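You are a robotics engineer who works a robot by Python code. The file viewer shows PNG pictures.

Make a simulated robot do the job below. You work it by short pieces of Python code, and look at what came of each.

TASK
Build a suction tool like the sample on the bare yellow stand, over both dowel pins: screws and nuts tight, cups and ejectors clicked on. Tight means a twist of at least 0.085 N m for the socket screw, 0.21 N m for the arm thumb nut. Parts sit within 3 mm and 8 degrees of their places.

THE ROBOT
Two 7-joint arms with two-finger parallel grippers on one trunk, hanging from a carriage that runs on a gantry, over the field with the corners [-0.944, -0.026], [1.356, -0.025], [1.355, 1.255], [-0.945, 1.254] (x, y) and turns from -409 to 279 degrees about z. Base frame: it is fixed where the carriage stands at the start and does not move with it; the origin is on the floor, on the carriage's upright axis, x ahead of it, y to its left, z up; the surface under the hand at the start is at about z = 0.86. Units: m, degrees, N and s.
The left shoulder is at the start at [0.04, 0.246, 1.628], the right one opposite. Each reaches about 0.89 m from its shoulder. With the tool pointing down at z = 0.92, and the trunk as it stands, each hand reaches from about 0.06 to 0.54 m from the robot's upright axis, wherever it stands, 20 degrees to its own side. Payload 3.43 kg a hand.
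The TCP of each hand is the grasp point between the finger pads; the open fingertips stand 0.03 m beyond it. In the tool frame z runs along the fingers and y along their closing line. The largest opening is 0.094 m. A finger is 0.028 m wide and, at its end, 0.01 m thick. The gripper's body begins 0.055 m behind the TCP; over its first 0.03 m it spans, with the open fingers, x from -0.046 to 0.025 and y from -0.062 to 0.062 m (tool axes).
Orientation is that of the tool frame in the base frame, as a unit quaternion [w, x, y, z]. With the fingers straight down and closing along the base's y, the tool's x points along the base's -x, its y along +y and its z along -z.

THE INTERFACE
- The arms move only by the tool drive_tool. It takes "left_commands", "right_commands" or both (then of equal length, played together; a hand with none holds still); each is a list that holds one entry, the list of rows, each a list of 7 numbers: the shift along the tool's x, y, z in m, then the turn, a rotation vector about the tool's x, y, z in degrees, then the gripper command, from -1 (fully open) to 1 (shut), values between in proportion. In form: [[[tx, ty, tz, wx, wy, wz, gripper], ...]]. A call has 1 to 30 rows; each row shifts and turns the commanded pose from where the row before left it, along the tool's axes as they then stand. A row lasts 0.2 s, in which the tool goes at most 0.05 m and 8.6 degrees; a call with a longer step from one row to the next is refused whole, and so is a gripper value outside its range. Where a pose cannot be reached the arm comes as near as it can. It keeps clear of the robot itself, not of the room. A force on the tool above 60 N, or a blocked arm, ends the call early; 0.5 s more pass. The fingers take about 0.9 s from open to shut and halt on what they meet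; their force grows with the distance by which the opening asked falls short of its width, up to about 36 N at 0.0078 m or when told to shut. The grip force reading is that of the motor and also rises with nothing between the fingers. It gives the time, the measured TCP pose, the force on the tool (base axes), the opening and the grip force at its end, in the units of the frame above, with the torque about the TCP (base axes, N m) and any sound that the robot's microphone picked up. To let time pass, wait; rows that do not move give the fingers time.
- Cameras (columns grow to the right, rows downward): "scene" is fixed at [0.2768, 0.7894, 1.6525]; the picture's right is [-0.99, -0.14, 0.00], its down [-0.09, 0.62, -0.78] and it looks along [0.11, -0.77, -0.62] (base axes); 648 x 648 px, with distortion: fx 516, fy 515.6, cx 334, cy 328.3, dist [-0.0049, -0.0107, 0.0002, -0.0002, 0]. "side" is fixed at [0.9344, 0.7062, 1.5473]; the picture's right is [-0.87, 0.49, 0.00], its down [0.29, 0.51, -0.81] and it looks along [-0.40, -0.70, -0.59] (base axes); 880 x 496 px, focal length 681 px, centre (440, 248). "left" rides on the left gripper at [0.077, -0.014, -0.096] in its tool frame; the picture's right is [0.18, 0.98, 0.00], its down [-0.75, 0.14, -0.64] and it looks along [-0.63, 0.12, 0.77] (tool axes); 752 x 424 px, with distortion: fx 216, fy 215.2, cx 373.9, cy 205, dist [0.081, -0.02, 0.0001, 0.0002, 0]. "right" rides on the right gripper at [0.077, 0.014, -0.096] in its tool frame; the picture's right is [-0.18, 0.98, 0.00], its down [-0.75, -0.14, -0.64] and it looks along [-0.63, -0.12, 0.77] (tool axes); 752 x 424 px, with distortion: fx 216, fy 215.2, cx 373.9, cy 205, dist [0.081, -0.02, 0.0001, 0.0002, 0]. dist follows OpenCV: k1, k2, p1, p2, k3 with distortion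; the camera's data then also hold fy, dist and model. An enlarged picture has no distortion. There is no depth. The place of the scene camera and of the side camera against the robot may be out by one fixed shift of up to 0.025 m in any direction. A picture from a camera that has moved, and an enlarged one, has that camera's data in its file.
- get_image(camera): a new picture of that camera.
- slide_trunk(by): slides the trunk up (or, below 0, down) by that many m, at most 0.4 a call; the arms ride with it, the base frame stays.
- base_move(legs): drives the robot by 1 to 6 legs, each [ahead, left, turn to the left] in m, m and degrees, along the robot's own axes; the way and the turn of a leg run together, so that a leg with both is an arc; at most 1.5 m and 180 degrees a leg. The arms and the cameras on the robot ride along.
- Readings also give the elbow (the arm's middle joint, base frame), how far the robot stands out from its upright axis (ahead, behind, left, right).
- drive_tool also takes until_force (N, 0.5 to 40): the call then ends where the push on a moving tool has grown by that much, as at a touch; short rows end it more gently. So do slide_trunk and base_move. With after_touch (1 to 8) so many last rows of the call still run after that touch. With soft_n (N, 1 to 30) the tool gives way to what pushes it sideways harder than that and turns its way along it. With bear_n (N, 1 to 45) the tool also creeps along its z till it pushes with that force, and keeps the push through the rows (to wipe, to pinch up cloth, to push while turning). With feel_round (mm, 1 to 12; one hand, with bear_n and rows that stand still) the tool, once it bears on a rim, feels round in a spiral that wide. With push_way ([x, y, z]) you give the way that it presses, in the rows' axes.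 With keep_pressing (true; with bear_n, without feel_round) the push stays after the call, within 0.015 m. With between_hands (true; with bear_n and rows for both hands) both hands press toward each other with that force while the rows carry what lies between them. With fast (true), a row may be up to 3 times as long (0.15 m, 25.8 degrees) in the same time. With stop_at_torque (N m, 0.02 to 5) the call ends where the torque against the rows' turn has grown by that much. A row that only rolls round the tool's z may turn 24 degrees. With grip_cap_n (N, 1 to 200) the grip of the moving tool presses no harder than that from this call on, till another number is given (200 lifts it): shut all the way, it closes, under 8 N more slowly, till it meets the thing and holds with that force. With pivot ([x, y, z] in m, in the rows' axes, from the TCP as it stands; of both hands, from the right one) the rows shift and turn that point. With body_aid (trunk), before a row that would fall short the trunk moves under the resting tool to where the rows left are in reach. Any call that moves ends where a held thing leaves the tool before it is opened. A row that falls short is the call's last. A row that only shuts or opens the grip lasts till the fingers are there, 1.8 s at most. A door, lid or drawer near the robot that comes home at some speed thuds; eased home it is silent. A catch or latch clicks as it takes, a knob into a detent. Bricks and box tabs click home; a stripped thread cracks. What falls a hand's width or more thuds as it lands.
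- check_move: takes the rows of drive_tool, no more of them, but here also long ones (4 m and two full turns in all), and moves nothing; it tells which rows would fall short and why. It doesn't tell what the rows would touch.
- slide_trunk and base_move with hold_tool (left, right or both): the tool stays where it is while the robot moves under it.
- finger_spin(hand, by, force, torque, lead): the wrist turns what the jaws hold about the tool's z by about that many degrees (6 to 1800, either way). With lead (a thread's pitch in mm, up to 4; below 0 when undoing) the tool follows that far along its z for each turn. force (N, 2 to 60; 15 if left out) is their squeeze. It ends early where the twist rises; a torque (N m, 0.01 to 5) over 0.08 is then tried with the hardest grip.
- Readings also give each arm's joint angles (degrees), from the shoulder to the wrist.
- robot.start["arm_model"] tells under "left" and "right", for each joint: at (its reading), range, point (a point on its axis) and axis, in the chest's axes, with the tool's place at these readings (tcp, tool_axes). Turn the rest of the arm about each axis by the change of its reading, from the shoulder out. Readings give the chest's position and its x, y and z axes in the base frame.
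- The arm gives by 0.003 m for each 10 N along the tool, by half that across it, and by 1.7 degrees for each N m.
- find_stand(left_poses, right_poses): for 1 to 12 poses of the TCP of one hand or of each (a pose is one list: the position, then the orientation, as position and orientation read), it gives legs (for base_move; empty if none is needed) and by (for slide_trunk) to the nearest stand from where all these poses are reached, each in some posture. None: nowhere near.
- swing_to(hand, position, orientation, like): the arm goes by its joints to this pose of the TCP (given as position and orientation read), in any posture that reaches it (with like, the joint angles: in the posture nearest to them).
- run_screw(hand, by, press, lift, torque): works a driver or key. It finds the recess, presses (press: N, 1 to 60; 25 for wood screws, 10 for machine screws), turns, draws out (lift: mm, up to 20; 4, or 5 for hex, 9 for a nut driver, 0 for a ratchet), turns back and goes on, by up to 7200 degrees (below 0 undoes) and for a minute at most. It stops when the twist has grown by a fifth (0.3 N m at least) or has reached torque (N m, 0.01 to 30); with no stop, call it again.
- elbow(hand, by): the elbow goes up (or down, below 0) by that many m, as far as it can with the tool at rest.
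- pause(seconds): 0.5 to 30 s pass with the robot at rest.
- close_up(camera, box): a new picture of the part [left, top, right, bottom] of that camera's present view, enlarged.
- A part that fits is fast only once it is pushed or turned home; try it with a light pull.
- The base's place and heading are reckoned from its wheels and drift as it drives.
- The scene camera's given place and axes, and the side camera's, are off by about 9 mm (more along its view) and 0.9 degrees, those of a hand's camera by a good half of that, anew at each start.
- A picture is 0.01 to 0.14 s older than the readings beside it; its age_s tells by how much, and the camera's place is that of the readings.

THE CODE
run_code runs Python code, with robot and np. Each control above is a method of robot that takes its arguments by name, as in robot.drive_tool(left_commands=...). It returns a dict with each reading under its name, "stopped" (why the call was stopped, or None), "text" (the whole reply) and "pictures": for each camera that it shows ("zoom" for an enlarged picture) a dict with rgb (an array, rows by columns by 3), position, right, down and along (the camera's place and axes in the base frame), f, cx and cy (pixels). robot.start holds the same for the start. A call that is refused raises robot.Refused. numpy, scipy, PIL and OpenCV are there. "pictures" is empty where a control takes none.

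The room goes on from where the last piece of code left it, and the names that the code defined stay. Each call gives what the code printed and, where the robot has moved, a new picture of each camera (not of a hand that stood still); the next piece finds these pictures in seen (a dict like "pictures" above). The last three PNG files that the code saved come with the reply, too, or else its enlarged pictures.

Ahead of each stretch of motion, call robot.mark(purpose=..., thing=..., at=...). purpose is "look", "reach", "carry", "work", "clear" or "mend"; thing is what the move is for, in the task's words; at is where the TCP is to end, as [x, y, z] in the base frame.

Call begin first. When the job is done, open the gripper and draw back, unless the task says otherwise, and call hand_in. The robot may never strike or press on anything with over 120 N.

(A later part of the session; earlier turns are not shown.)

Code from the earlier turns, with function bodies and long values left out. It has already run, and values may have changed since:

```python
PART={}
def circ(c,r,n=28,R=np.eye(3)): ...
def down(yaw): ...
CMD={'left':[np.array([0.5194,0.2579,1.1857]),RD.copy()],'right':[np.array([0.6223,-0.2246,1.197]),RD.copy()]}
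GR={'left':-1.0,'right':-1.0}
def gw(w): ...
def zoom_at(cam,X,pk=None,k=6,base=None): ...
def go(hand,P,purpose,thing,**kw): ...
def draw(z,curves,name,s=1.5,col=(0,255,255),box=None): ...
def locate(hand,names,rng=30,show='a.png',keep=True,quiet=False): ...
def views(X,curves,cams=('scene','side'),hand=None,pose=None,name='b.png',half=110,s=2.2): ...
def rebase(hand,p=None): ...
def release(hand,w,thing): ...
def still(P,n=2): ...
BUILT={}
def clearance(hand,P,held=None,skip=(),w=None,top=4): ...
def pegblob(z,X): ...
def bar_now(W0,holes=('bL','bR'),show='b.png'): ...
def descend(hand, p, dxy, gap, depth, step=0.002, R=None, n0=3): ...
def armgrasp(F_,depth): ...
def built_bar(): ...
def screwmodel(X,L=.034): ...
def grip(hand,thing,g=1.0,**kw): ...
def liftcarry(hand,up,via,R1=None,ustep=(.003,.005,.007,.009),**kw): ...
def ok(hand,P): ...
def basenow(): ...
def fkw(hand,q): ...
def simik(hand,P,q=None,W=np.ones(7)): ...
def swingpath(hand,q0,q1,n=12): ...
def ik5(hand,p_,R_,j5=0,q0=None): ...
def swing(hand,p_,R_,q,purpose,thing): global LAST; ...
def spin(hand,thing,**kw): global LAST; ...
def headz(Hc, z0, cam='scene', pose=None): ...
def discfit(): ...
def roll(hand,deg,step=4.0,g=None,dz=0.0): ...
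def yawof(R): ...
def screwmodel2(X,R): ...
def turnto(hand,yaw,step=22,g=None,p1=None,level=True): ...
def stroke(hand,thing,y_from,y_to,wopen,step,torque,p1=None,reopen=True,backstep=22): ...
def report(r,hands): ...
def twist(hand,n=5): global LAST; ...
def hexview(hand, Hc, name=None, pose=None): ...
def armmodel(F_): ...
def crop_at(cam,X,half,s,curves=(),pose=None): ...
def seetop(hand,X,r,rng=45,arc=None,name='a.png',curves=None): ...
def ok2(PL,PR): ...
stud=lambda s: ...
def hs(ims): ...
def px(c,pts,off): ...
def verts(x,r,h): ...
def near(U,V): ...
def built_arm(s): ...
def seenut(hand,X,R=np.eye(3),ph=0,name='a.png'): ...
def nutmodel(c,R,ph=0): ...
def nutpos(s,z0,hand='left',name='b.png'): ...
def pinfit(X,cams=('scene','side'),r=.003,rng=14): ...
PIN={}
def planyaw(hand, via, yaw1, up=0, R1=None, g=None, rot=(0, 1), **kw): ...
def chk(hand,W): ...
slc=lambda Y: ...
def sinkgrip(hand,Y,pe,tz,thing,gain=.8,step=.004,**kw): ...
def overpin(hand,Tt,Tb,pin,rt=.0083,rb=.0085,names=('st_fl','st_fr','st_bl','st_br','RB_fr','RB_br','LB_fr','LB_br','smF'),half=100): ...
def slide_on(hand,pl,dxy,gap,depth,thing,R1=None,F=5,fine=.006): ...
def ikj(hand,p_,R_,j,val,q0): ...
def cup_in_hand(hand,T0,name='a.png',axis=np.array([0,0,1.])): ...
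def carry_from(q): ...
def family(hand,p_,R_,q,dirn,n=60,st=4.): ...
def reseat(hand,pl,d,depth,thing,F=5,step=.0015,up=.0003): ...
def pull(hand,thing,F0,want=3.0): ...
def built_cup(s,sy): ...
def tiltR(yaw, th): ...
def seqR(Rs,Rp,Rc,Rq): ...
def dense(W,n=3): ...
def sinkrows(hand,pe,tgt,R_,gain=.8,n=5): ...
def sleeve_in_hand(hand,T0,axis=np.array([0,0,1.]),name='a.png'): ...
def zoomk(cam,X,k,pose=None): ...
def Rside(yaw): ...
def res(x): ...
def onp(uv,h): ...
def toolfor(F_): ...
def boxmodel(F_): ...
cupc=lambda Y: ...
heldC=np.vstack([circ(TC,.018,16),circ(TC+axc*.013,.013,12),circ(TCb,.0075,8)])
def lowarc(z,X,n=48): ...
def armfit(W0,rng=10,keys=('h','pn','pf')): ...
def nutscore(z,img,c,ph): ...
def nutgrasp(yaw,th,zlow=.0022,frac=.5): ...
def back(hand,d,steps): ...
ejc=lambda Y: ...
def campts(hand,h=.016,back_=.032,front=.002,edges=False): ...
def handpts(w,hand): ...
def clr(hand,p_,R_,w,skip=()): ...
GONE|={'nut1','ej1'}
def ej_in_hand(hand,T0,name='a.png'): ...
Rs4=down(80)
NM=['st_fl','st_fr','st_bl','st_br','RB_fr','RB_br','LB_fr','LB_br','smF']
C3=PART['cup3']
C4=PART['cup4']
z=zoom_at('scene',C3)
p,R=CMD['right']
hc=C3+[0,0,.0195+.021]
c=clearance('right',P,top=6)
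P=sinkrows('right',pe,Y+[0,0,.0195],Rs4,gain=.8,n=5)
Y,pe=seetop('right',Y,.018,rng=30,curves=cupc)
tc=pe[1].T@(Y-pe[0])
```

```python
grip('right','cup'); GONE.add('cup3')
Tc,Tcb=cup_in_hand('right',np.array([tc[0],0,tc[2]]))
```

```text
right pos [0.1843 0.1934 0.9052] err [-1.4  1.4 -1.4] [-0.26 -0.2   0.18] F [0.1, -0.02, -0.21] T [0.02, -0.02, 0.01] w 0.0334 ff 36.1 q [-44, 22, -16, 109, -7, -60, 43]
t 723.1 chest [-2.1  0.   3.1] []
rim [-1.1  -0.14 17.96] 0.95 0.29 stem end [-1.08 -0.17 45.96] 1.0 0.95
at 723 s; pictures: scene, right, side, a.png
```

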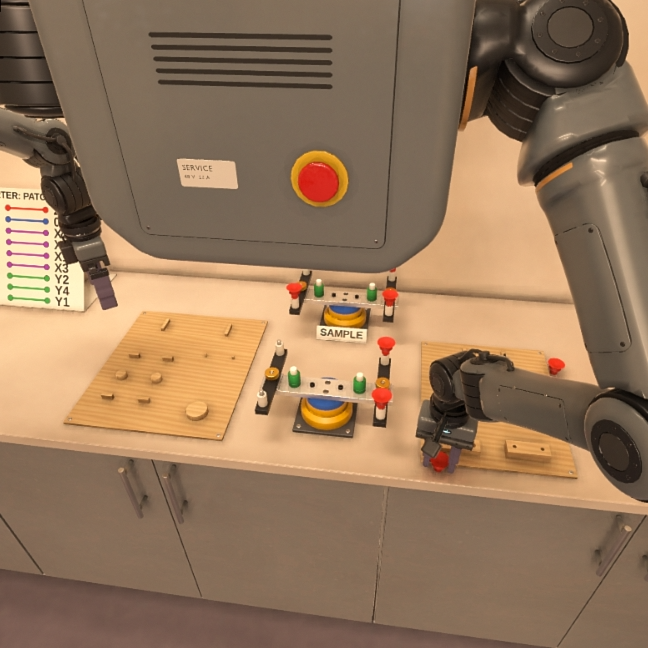

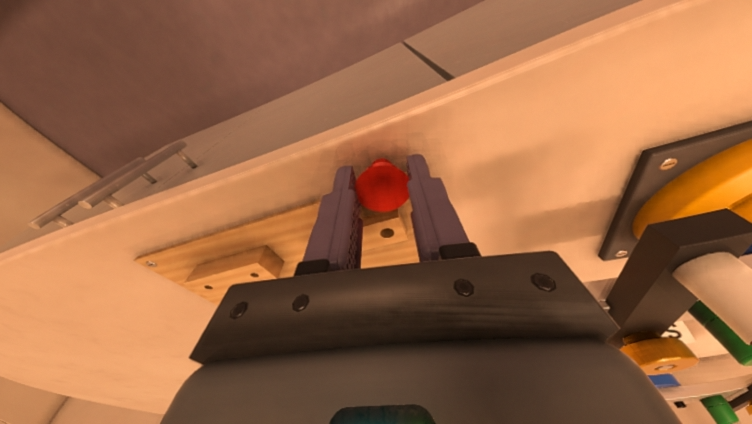

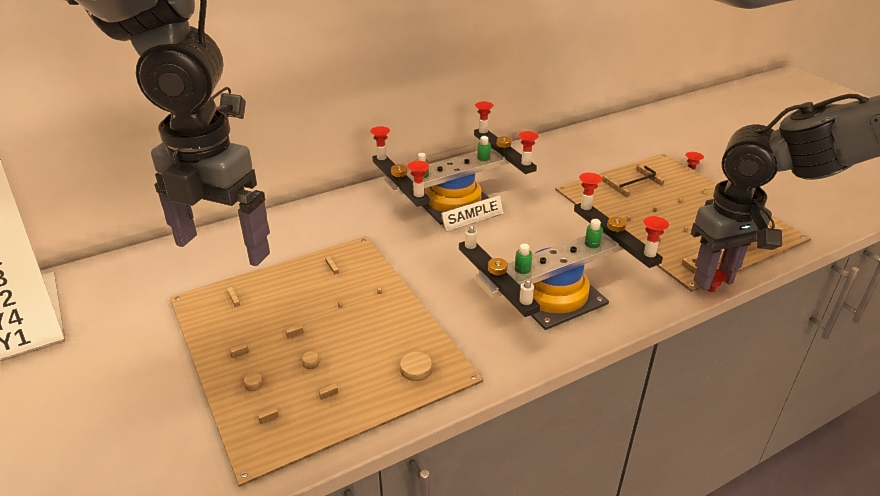

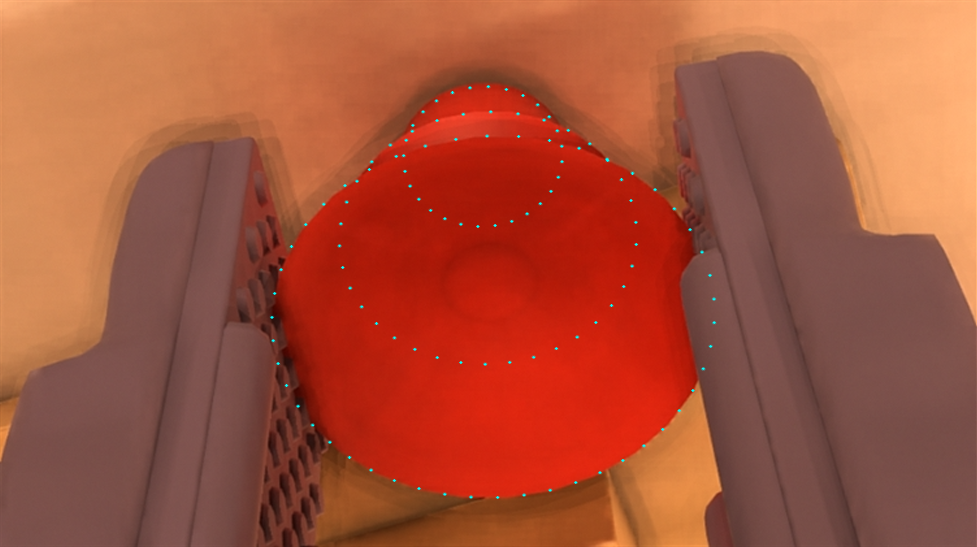

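```python
pin=PIN[1,1]; hov=pin+[0,0,.009]-Rs4@Tcb
p,R=CMD['right']
P=still(liftcarry('right',.012,[np.r_[p[:2],1.082],np.r_[hov[:2],1.082],hov],Rs4,r=.05))
c=clearance('right',P,held=heldC,skip=('table','RB'),top=6)
if c>.003 and ok('right',P):
    go('right',P,'carry','cup')
    Tc,Tcb=cup_in_hand('right',Tc)
    pl,B=overpin('right',Tc,Tcb,pin,rt=.018,rb=.0077)
```

```text
20 rows; clearance mm: [('apin11', np.float64(9.8), 17), ('sl11', np.float64(20.6), 17), ('mycup-11', np.float64(35.6), 3), ('mycupb-11', np.float64(40.6), 3), ('myarm-1', np.float64(43.8), 0), ('sl-11', np.float64(45.1), 0)]
20 every row is in reach
right pos [0.5112 0.1569 1.0357] err [-3.6  0.9 -0.4] [-0.09 -0.07  0.26] F [0.28, -0.01, -0.28] T [-0.01, -0.01, -0.04] w 0.0334 ff 35.6 q [-6, 3, -63, 103, -28, -99, 101]
t 727.2 chest [-2.1  0.   2.8] []
rim [-0.86 -0.11 17.96] 0.95 0.31 stem end [-1.25 -0.15 45.96] 1.0 0.03
R67 used {'st_fl': 0.2, 'st_fr': 0.1, 'RB_fr': 0.2, 'RB_br': 0.5, 'LB_fr': 0.2} 
  true [0.5117 0.1564 1.036 ] vs read [ 0.5 -0.6  0.3] vs cmd [-3.08  0.35 -0.13] [-0.08 -0.1   0.2 ]
bottom vs pin [-3.    0.12  8.87]
at 727 s; pictures: scene, right, side, a.png, b.png
```

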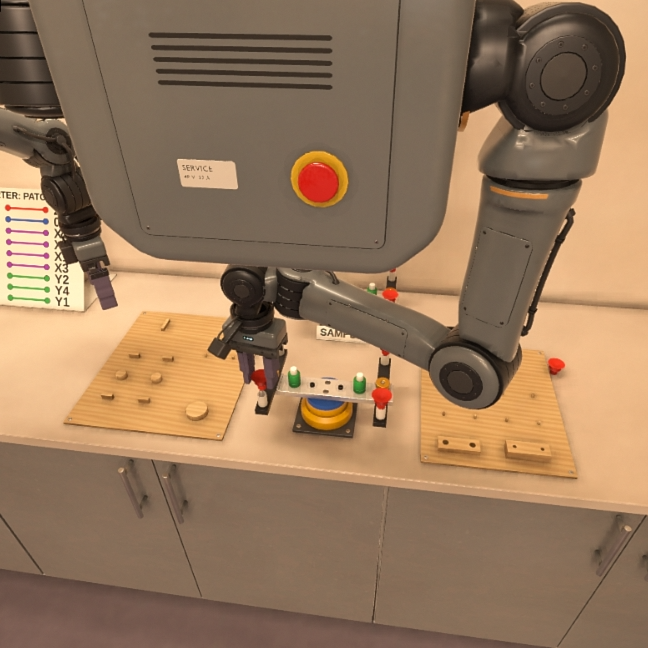

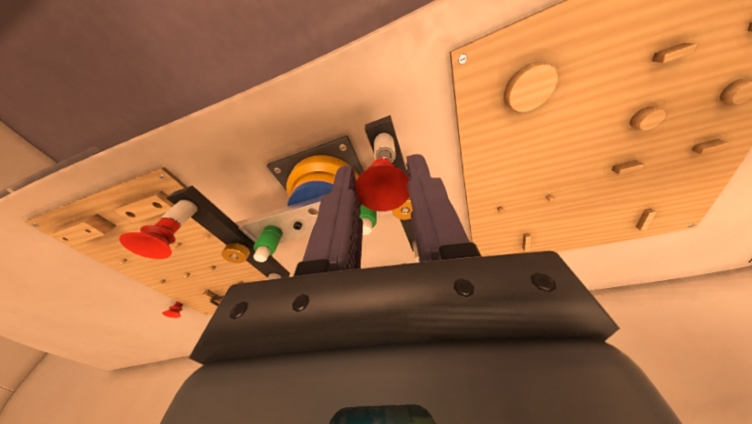

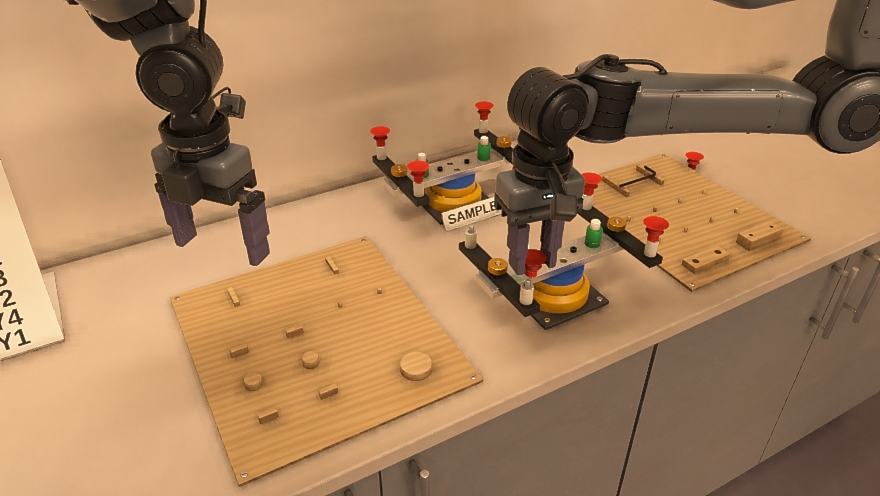

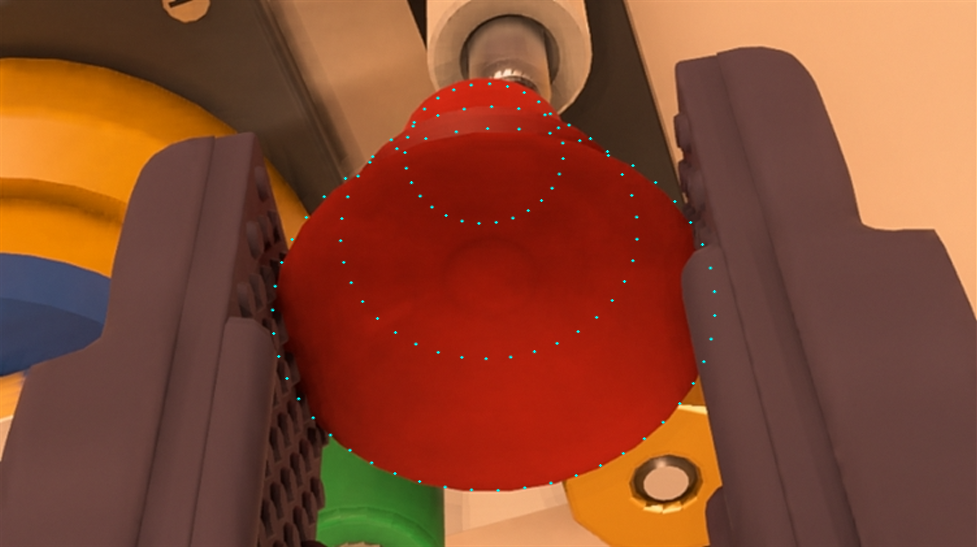

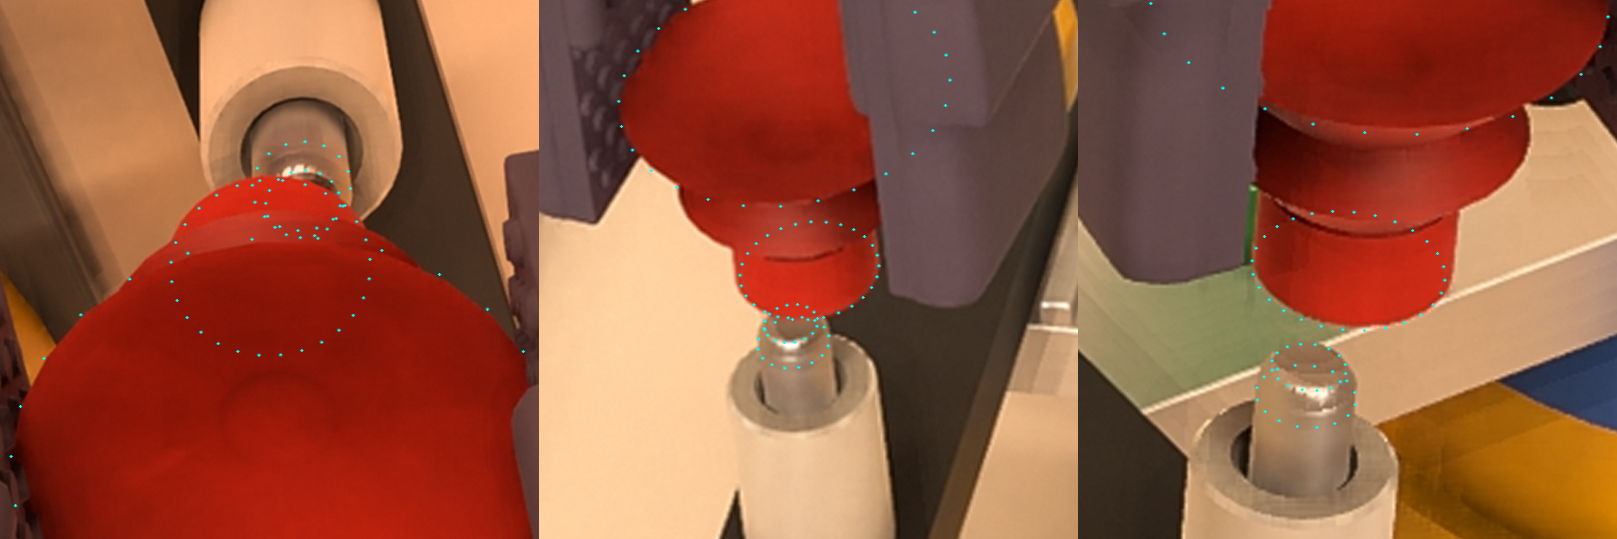

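```python
rebase('right',pl[0]); p,R=CMD['right']; d=np.r_[(pin-B)[:2]*.8,-((B-pin)[2]-.0035)]
P=[(p+d*a,R,1.0) for a in(.4,.8,1,1)]
go('right',P,'carry','cup')
Tc,Tcb=cup_in_hand('right',Tc,name=None)
pl,B=overpin('right',Tc,Tcb,pin,rt=.018,rb=.0077)
```

```text
right pos [0.5155 0.1569 1.0303] err [ 1.4  0.7 -0.3] [0.   0.   0.26] F [-1.2, 0.1, -0.1] T [-0.01, 0.04, -0.01] w 0.0334 ff 36.2 q [-5, 2, -64, 101, -28, -98, 101]
t 728.1 chest [-2.1  0.   2.8] []
rim [-0.72 -0.08 17.96] 0.95 0.32 stem end [-1.17 -0.14 45.96] 1.0 0.05
R68 used {'st_fl': 0.3, 'st_fr': 0.3, 'RB_fr': 0.3, 'RB_br': 0.4, 'LB_fr': 0.2} 
  true [0.5152 0.157  1.0304] vs read [-0.3  0.   0.1] vs cmd [ 1.14  0.71 -0.25] [-0.03 -0.04  0.26]
bottom vs pin [0.51 0.85 3.25]
at 728 s; pictures: scene, right, side, b.png
```

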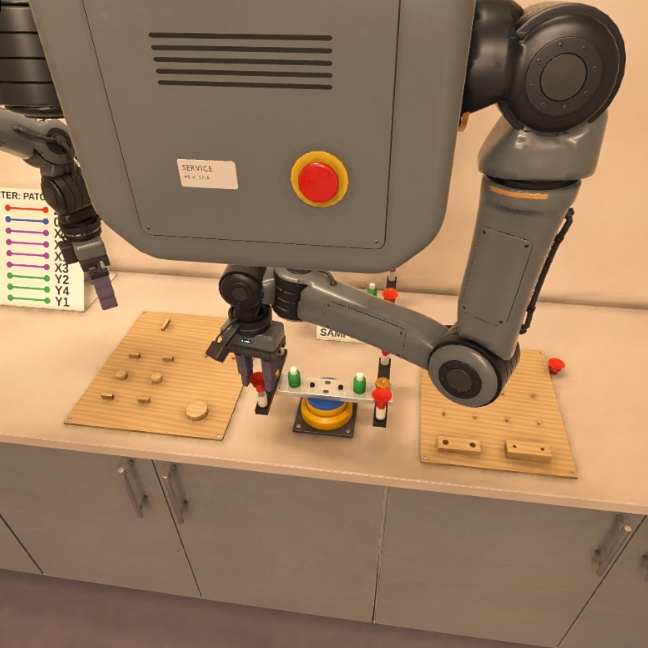

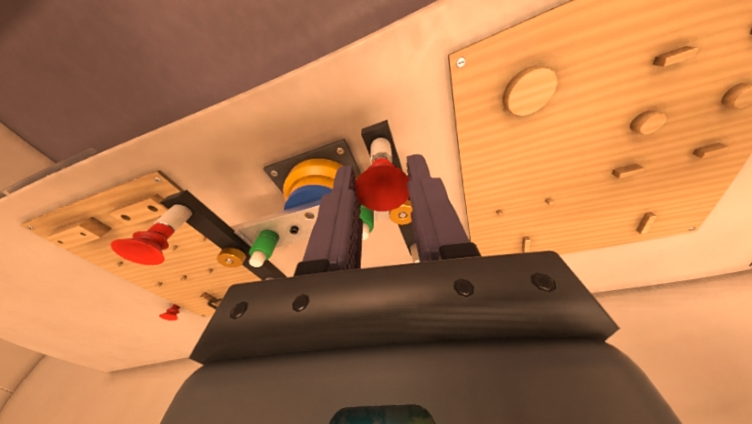

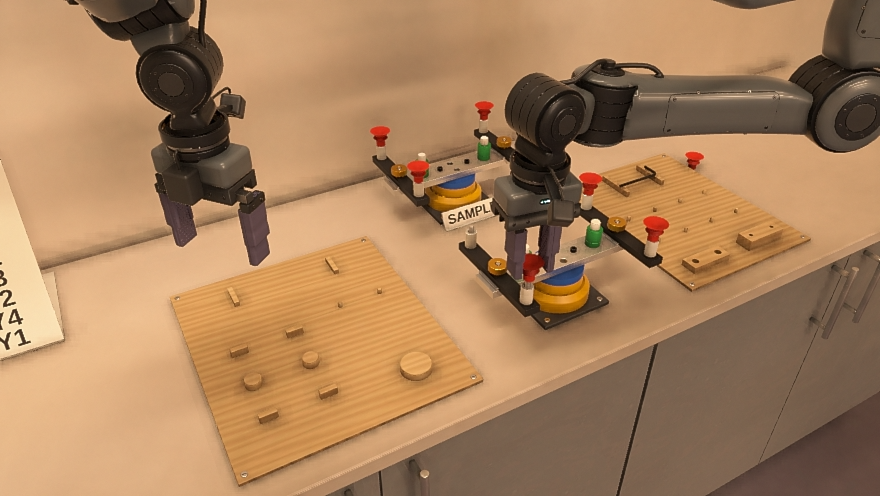

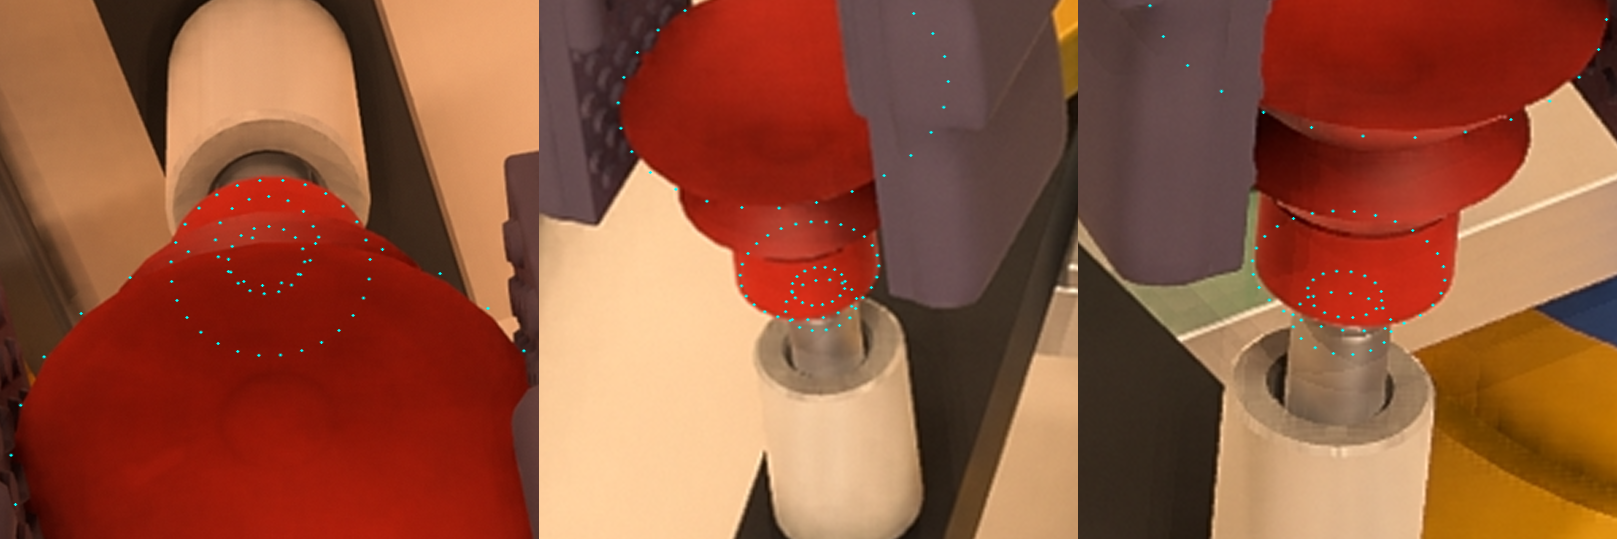

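```python
d=(pin-B)[:2]*.7
r=slide_on('right',pl,d,(B-pin)[2],.0135,'cup',F=7,fine=.02)
pl=locate('right',NM,show=None)
Tc2,Tcb2=cup_in_hand('right',Tc,name=None)
B=pl[0]+pl[1]@Tcb2; print('bottom vs pin',((B-pin)*1000).round(2))
views(B,[circ(pl[0]+pl[1]@Tc2,.018),circ(B,.0077),circ(pin,.003,16)],hand='right',pose=pl,half=120,s=2.2)
```

```text
STOPPED: stopped in row 11 (right hand): the force on the tool changed by as much as was asked; the commanded pose now lies on the row's line, as far along as 
right pos [0.5146 0.156  1.018 ] err [-0.3 -0.4  4.4] [-0.24  0.1   0.26] F [0.2, -1.8, -0.1] T [-0.07, 0.02, -0.02] w 0.0334 ff 35.8 q [-4, 3, -65, 100, -27, -96, 102]
t 731.0 chest [-2.  -0.3  2.7] ['heard: snap']
R69 used {'st_fl': 0.2, 'st_fr': 0.2, 'RB_fr': 0.3, 'RB_br': 0.4, 'LB_fr': 0.1} 
  true [0.5146 0.1557 1.0171] vs read [ 0.  -0.3 -0.9] vs cmd [-0.25 -0.66  3.48] [-0.23 -0.05  0.24]
rim [-0.89 -0.07 17.96] 0.95 0.28 stem end [-1.34 -0.15 45.96] 1.0 0.02
bottom vs pin [ -0.13  -0.73 -10.02]
at 731 s; pictures: scene, right, side, b.png
```

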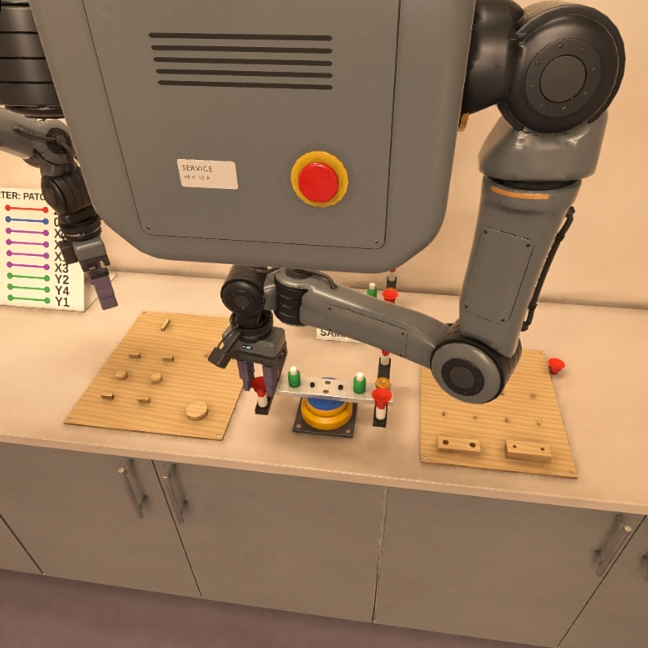

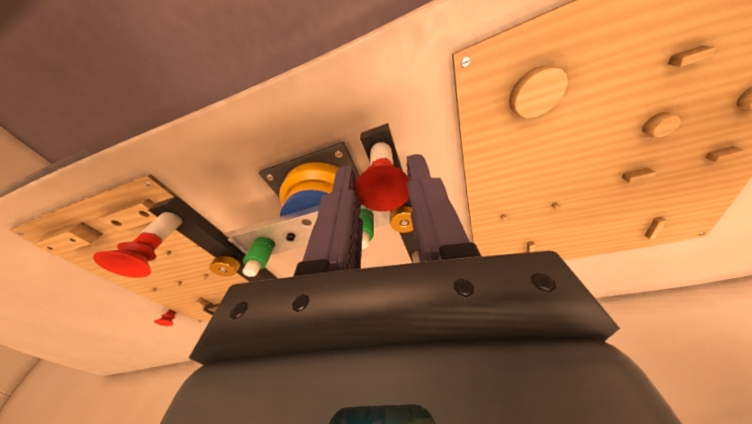

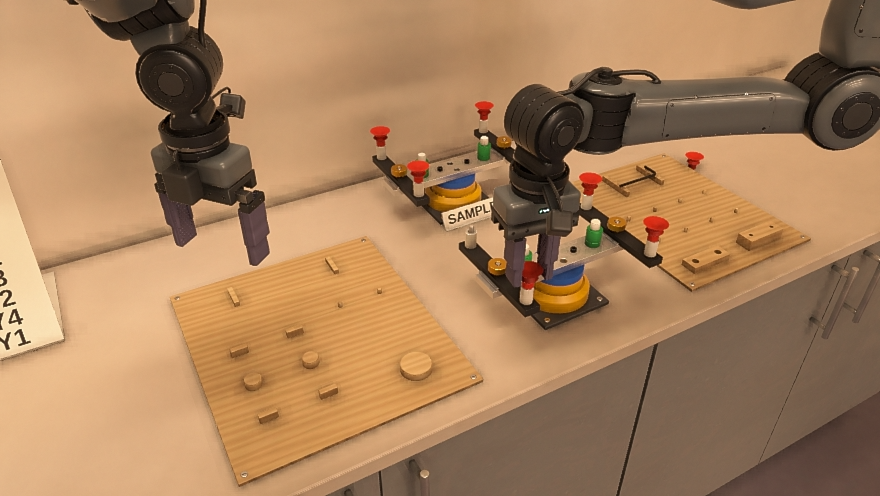

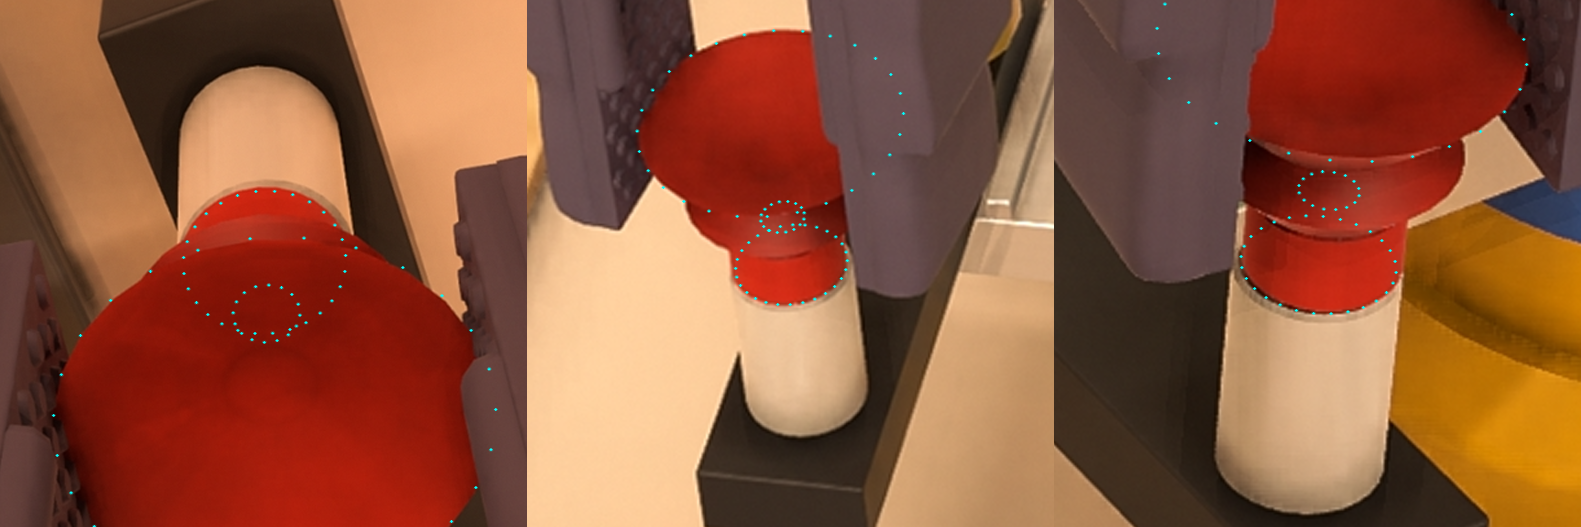

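```python
rebase('right')
r=pull('right','cup',0,3.8)
built_cup(1,1)
for yw in (60,80,100):
    Rw=down(yw); print('yaw',yw,clr('right',C4+[0,0,.0195],Rw,.048,skip=('cup4','table')))
    chk('right',[([.514,.155,1.07],Rs4),([.25,.05,1.07],Rw),([C4[0],C4[1],1.0],Rw),(C4+[0,0,.0195],Rw),([C4[0],C4[1],1.0],Rw),([.25,-.02,1.08],Rs4),([.514,.011,1.08],Rs4),([.514,.011,1.015],Rs4)])
z=zoom_at('side',C4); draw(z,[circ(C4,.018,40)]+cupc(C4),'a.png',s=1)
z=zoom_at('scene',C4); draw(z,[circ(C4,.018,40)]+cupc(C4),'b.png',s=1)
```

```text
right pos [0.5147 0.1561 1.018 ] err [ 0.1  0.1 -1.1] [-0.24  0.1   0.26] F [-0.47, -2.75, -1.68] T [-0.09, 0.03, -0.02] w 0.0334 ff 36.0 q [-4, 3, -65, 99, -27, -96, 102]
t 731.8 chest [-2.2 -0.3  2.8] []
asked up 1.14 rose 0.0
yaw 60 [(11.4, 'RB'), (194.8, 'wall'), (274.4, 'mycup-1-1')]
every row is in reach
yaw 80 [(11.4, 'RB'), (209.5, 'wall'), (297.1, 'smcup-11')]
every row is in reach
yaw 100 [(11.4, 'RB'), (209.5, 'wall'), (286.8, 'smcup-11')]
every row is in reach
at 732 s; pictures: scene, side, a.png, b.png
```

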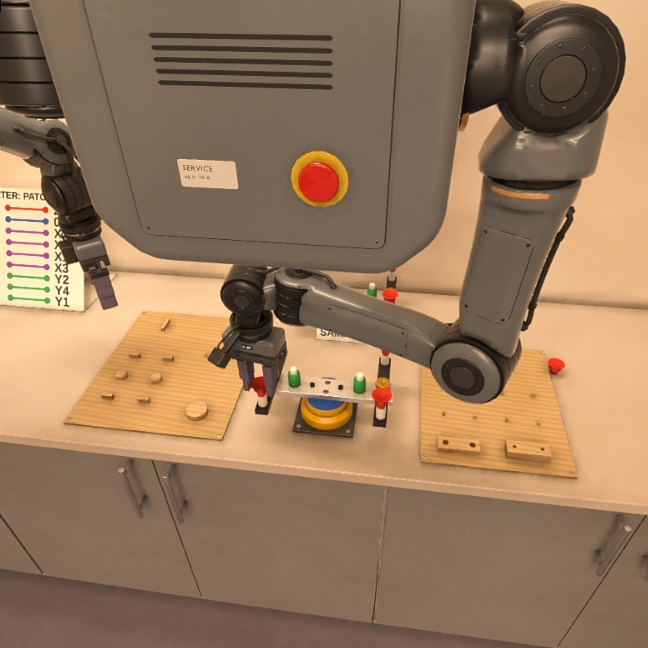

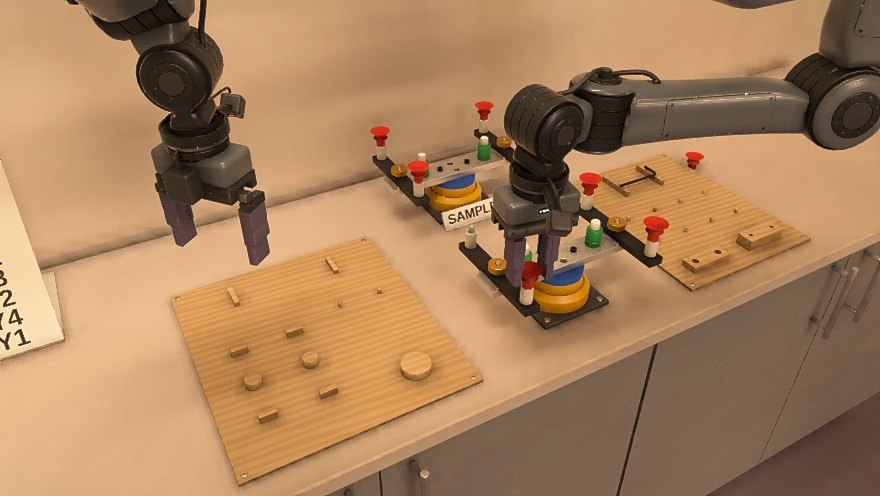

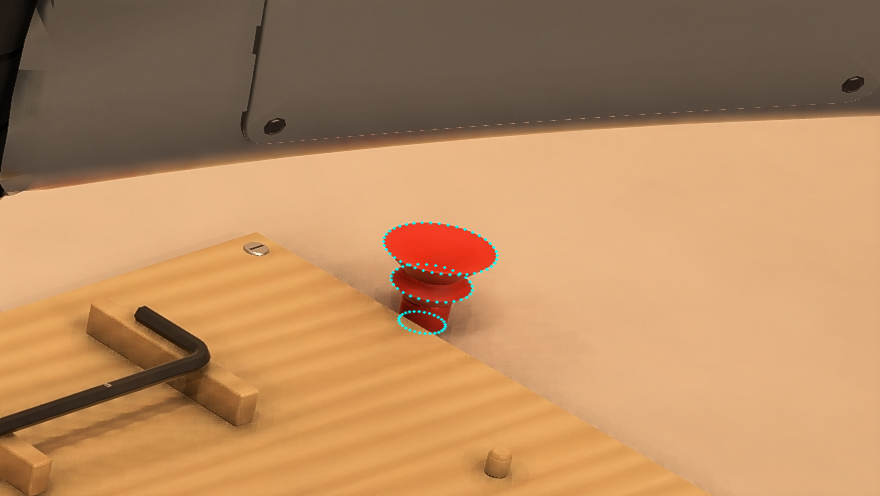

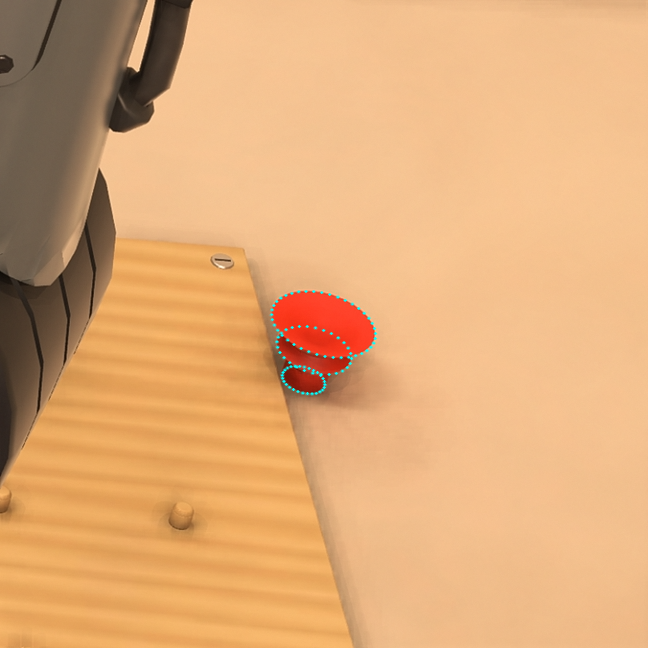

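```python
r=pull('right','cup',-1.0,3.8)
```

```text
right pos [0.5147 0.1561 1.018 ] err [ 0.1  0.1 -2. ] [-0.24  0.1   0.26] F [0.08, -3.4, -5.35] T [-0.06, -0.01, 0.04] w 0.0334 ff 35.6 q [-4, 3, -65, 100, -27, -96, 102]
t 732.7 chest [-2.1 -0.3  2.8] []
asked up 0.84 rose 0.0
at 733 s; pictures: scene, side
```

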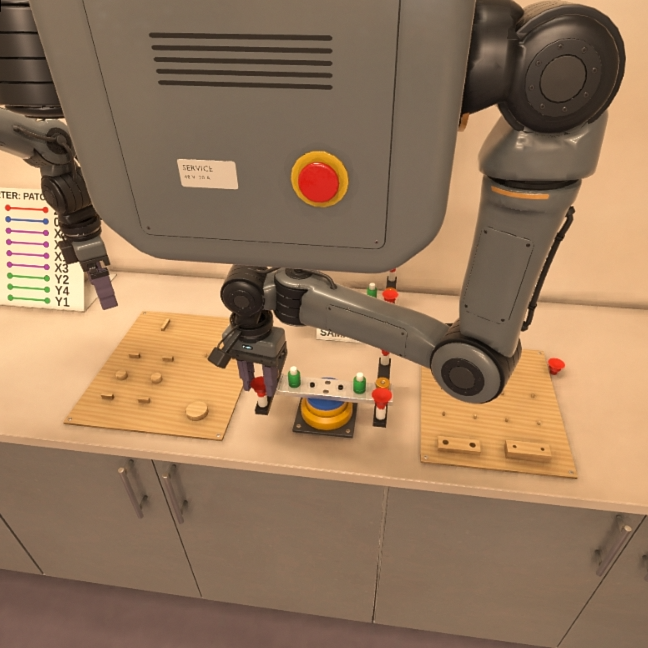

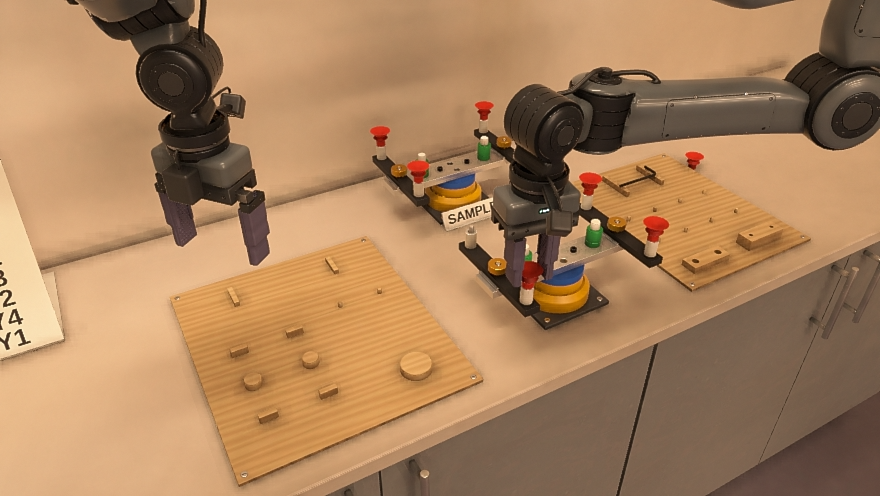

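```python
release('right',.048,'cup'); rebase('right')
p,R=CMD['right']; hc=C4+[0,0,.0195+.021]
P=still(liftcarry('right',.025,[np.r_[p[:2],1.07],np.r_[.20,.02,1.07],np.r_[hc[:2],1.0],hc],Rs4,r=.045,ustep=(.005,.009,.011)))
c=clearance('right',P,top=6)
print(simik('right',P).round(0)[::4])
if c>.003 and ok('right',P):
    go('right',P,'reach','cup')
    Y,pe=seetop('right',C4,.018,rng=45,curves=cupc)
    print('in tool',(pe[1].T@(Y-pe[0])*1000).round(2))
```

```text
right pos [0.5131 0.1559 1.0185] err [-1.5 -0.1 -1.5] [-0.07  0.09  0.42] F [0.21, -0.69, -0.18] T [0.04, 0.04, -0.03] w 0.0484 ff 0.1 q [-4, 3, -65, 100, -27, -96, 102]
t 733.9 chest [-2.1  0.   2.8] []
25 rows; clearance mm: [('mycup11', np.float64(4.6), 0), ('mycupb11', np.float64(9.6), 0), ('cup4', np.float64(12.1), 22), ('apin11', np.float64(21.9), 0), ('sl11', np.float64(25.5), 0), ('RB', np.float64(32.4), 22)]
[[  -5.    3.  -65.  100.  -27.  -97.  102.]
 [ -10.    3.  -59.  110.  -28. -104.   96.]
 [ -23.    7.  -29.  124.  -28. -102.   67.]
 [ -24.   -7.    5.  124.  -26. -100.   28.]
 [  -7.   -8.   29.  107.  -25.  -98.    4.]
 [   6.    7.   35.   76.  -23.  -84.   -3.]
 [   6.    9.   32.   69.  -21.  -78.   -2.]]
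25 every row is in reach
right pos [-0.0711 -0.098   0.9289] err [3.7 1.4 1.2] [-0.07  0.09  0.26] F [0.22, -0.41, -0.19] T [-0.03, -0.03, 0.01] w 0.0484 ff 0.0 q [6, 8, 32, 70, -20, -78, -4]
t 739.0 chest [-2.1  0.   3.2] []
top vs model [ 0.42 -0.56  0.  ] vs tcp [ -3.11  -1.74 -41.58] 1.0 0.54 | est-cmd [3.53 1.18 1.08] [-0.16  0.05  0.36]
in tool [-2.12 -2.76 41.59]
at 739 s; pictures: scene, right, side, a.png
```

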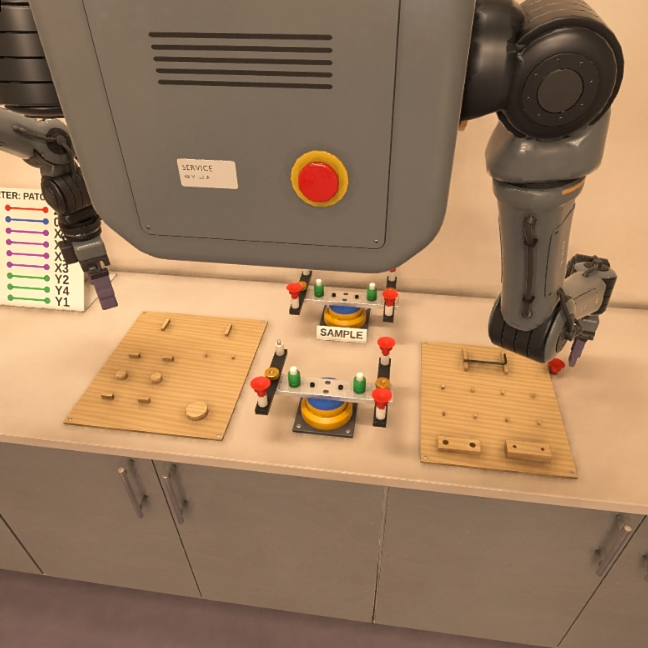

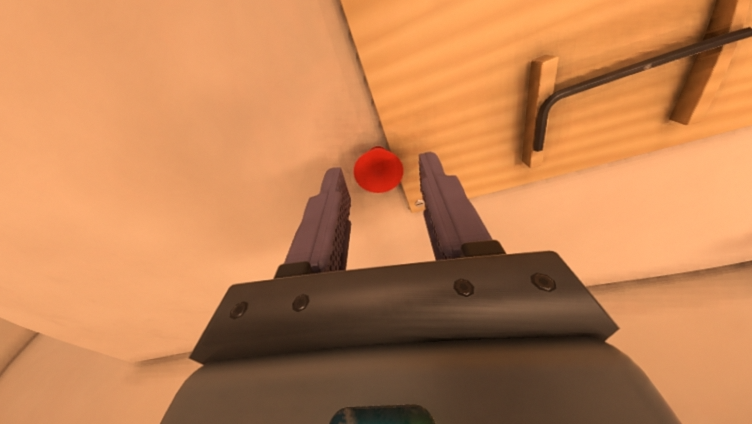

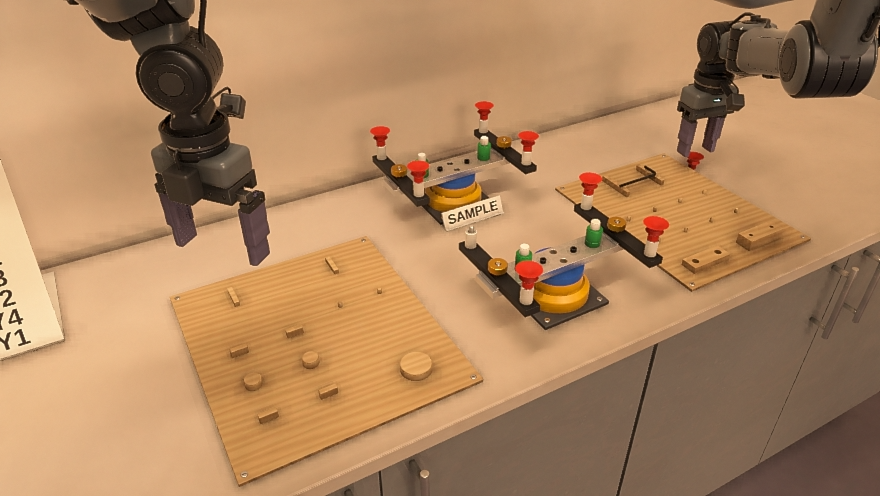

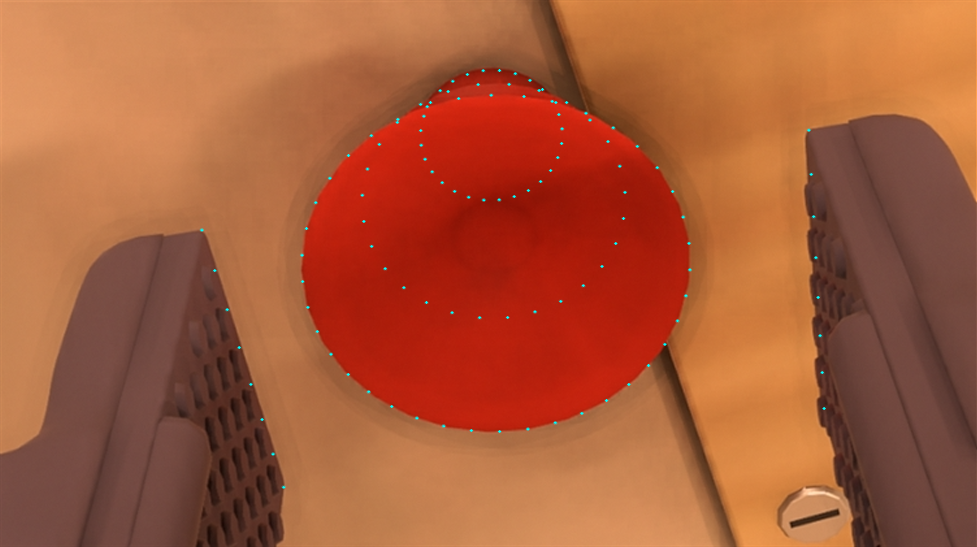

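```python
P=sinkrows('right',pe,Y+[0,0,.0195],Rs4,gain=.75,n=5)
go('right',P,'reach','cup')
Y,pe=seetop('right',Y,.018,rng=30,curves=cupc)
tc=pe[1].T@(Y-pe[0]); print('in tool',(tc*1000).round(2))
```

```text
right pos [-0.0733 -0.1006  0.9049] err [ 0.3 -1.1 -1.8] [-0.16  0.05  0.21] F [-0.1, 0.3, -0.2] T [-0.01, 0.01, -0.02] w 0.0484 ff 0.0 q [7, 10, 31, 63, -18, -74, -4]
t 740.3 chest [-2.1  0.   3.1] []
top vs model [-0.2   0.17  0.  ] vs tcp [ -0.83   0.7  -17.91] 1.0 0.33 | est-cmd [-0.15 -0.96 -1.59] [-0.09 -0.01  0.28]
in tool [ 0.52 -0.95 17.91]
at 740 s; pictures: scene, right, side, a.png
```

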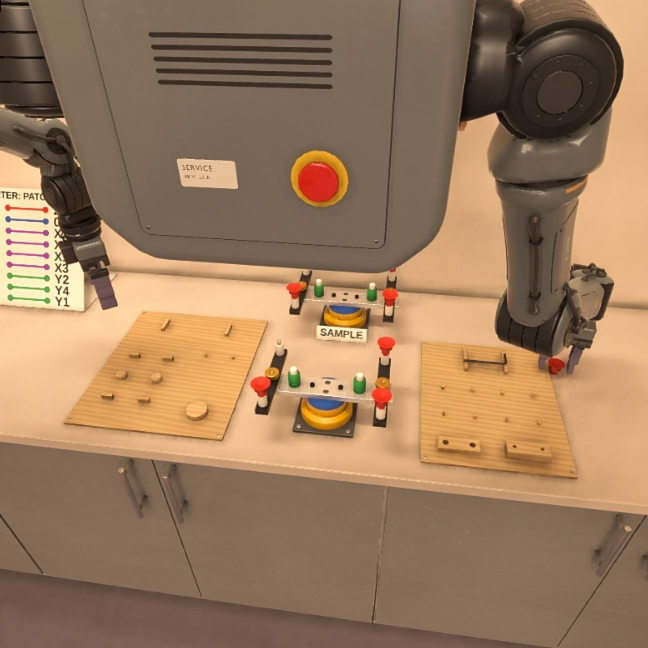

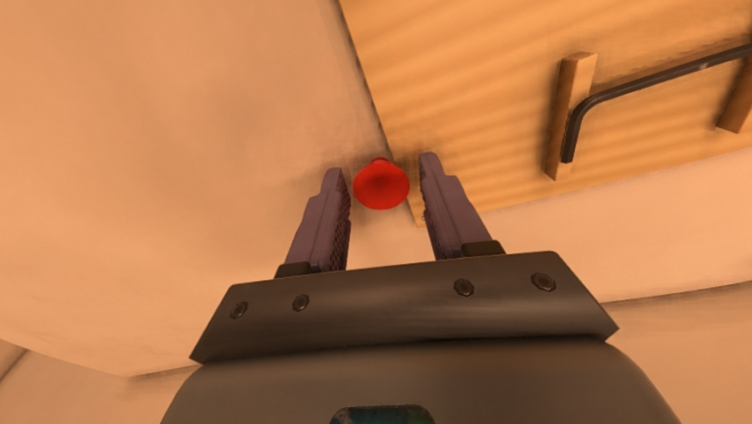

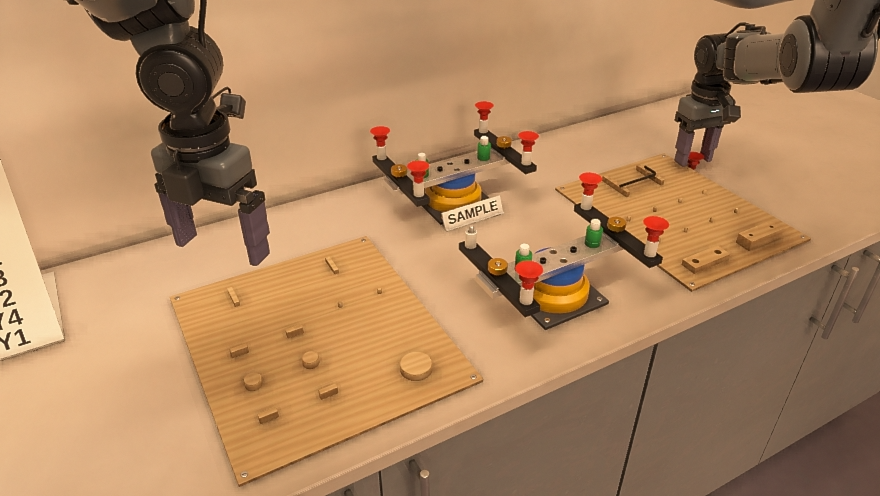

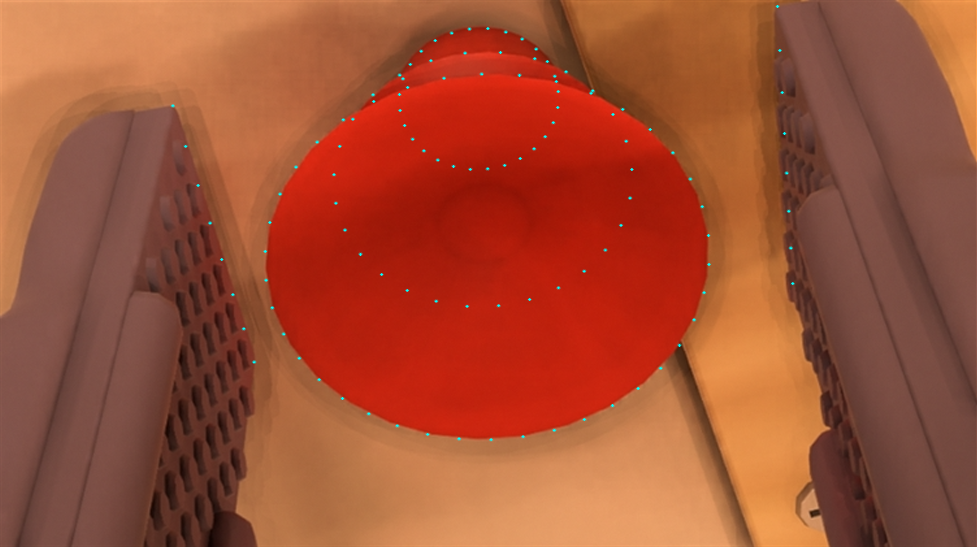

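```python
p,R=CMD['right']; p=p+R[:,1]*(-.0006)
go('right',[(p,R,GR['right']),(p,R,1.0)],'reach','cup'); GONE.add('cup4')
Tc,Tcb=cup_in_hand('right',np.array([tc[0],0,tc[2]]))
```

```text
right pos [-0.0735 -0.1008  0.9053] err [ 0.7 -1.4 -1.4] [-0.16  0.05  0.21] F [0.7, -0.8, 0.8] T [0.0, 0.0, 0.03] w 0.0329 ff 36.2 q [7, 10, 31, 63, -18, -74, -4]
t 741.6 chest [-2.1  0.   3.1] []
rim [ 0.46  0.19 17.91] 0.95 0.59 stem end [ 0.39  0.61 45.91] 0.94 0.35
at 742 s; pictures: scene, right, side, a.png
```

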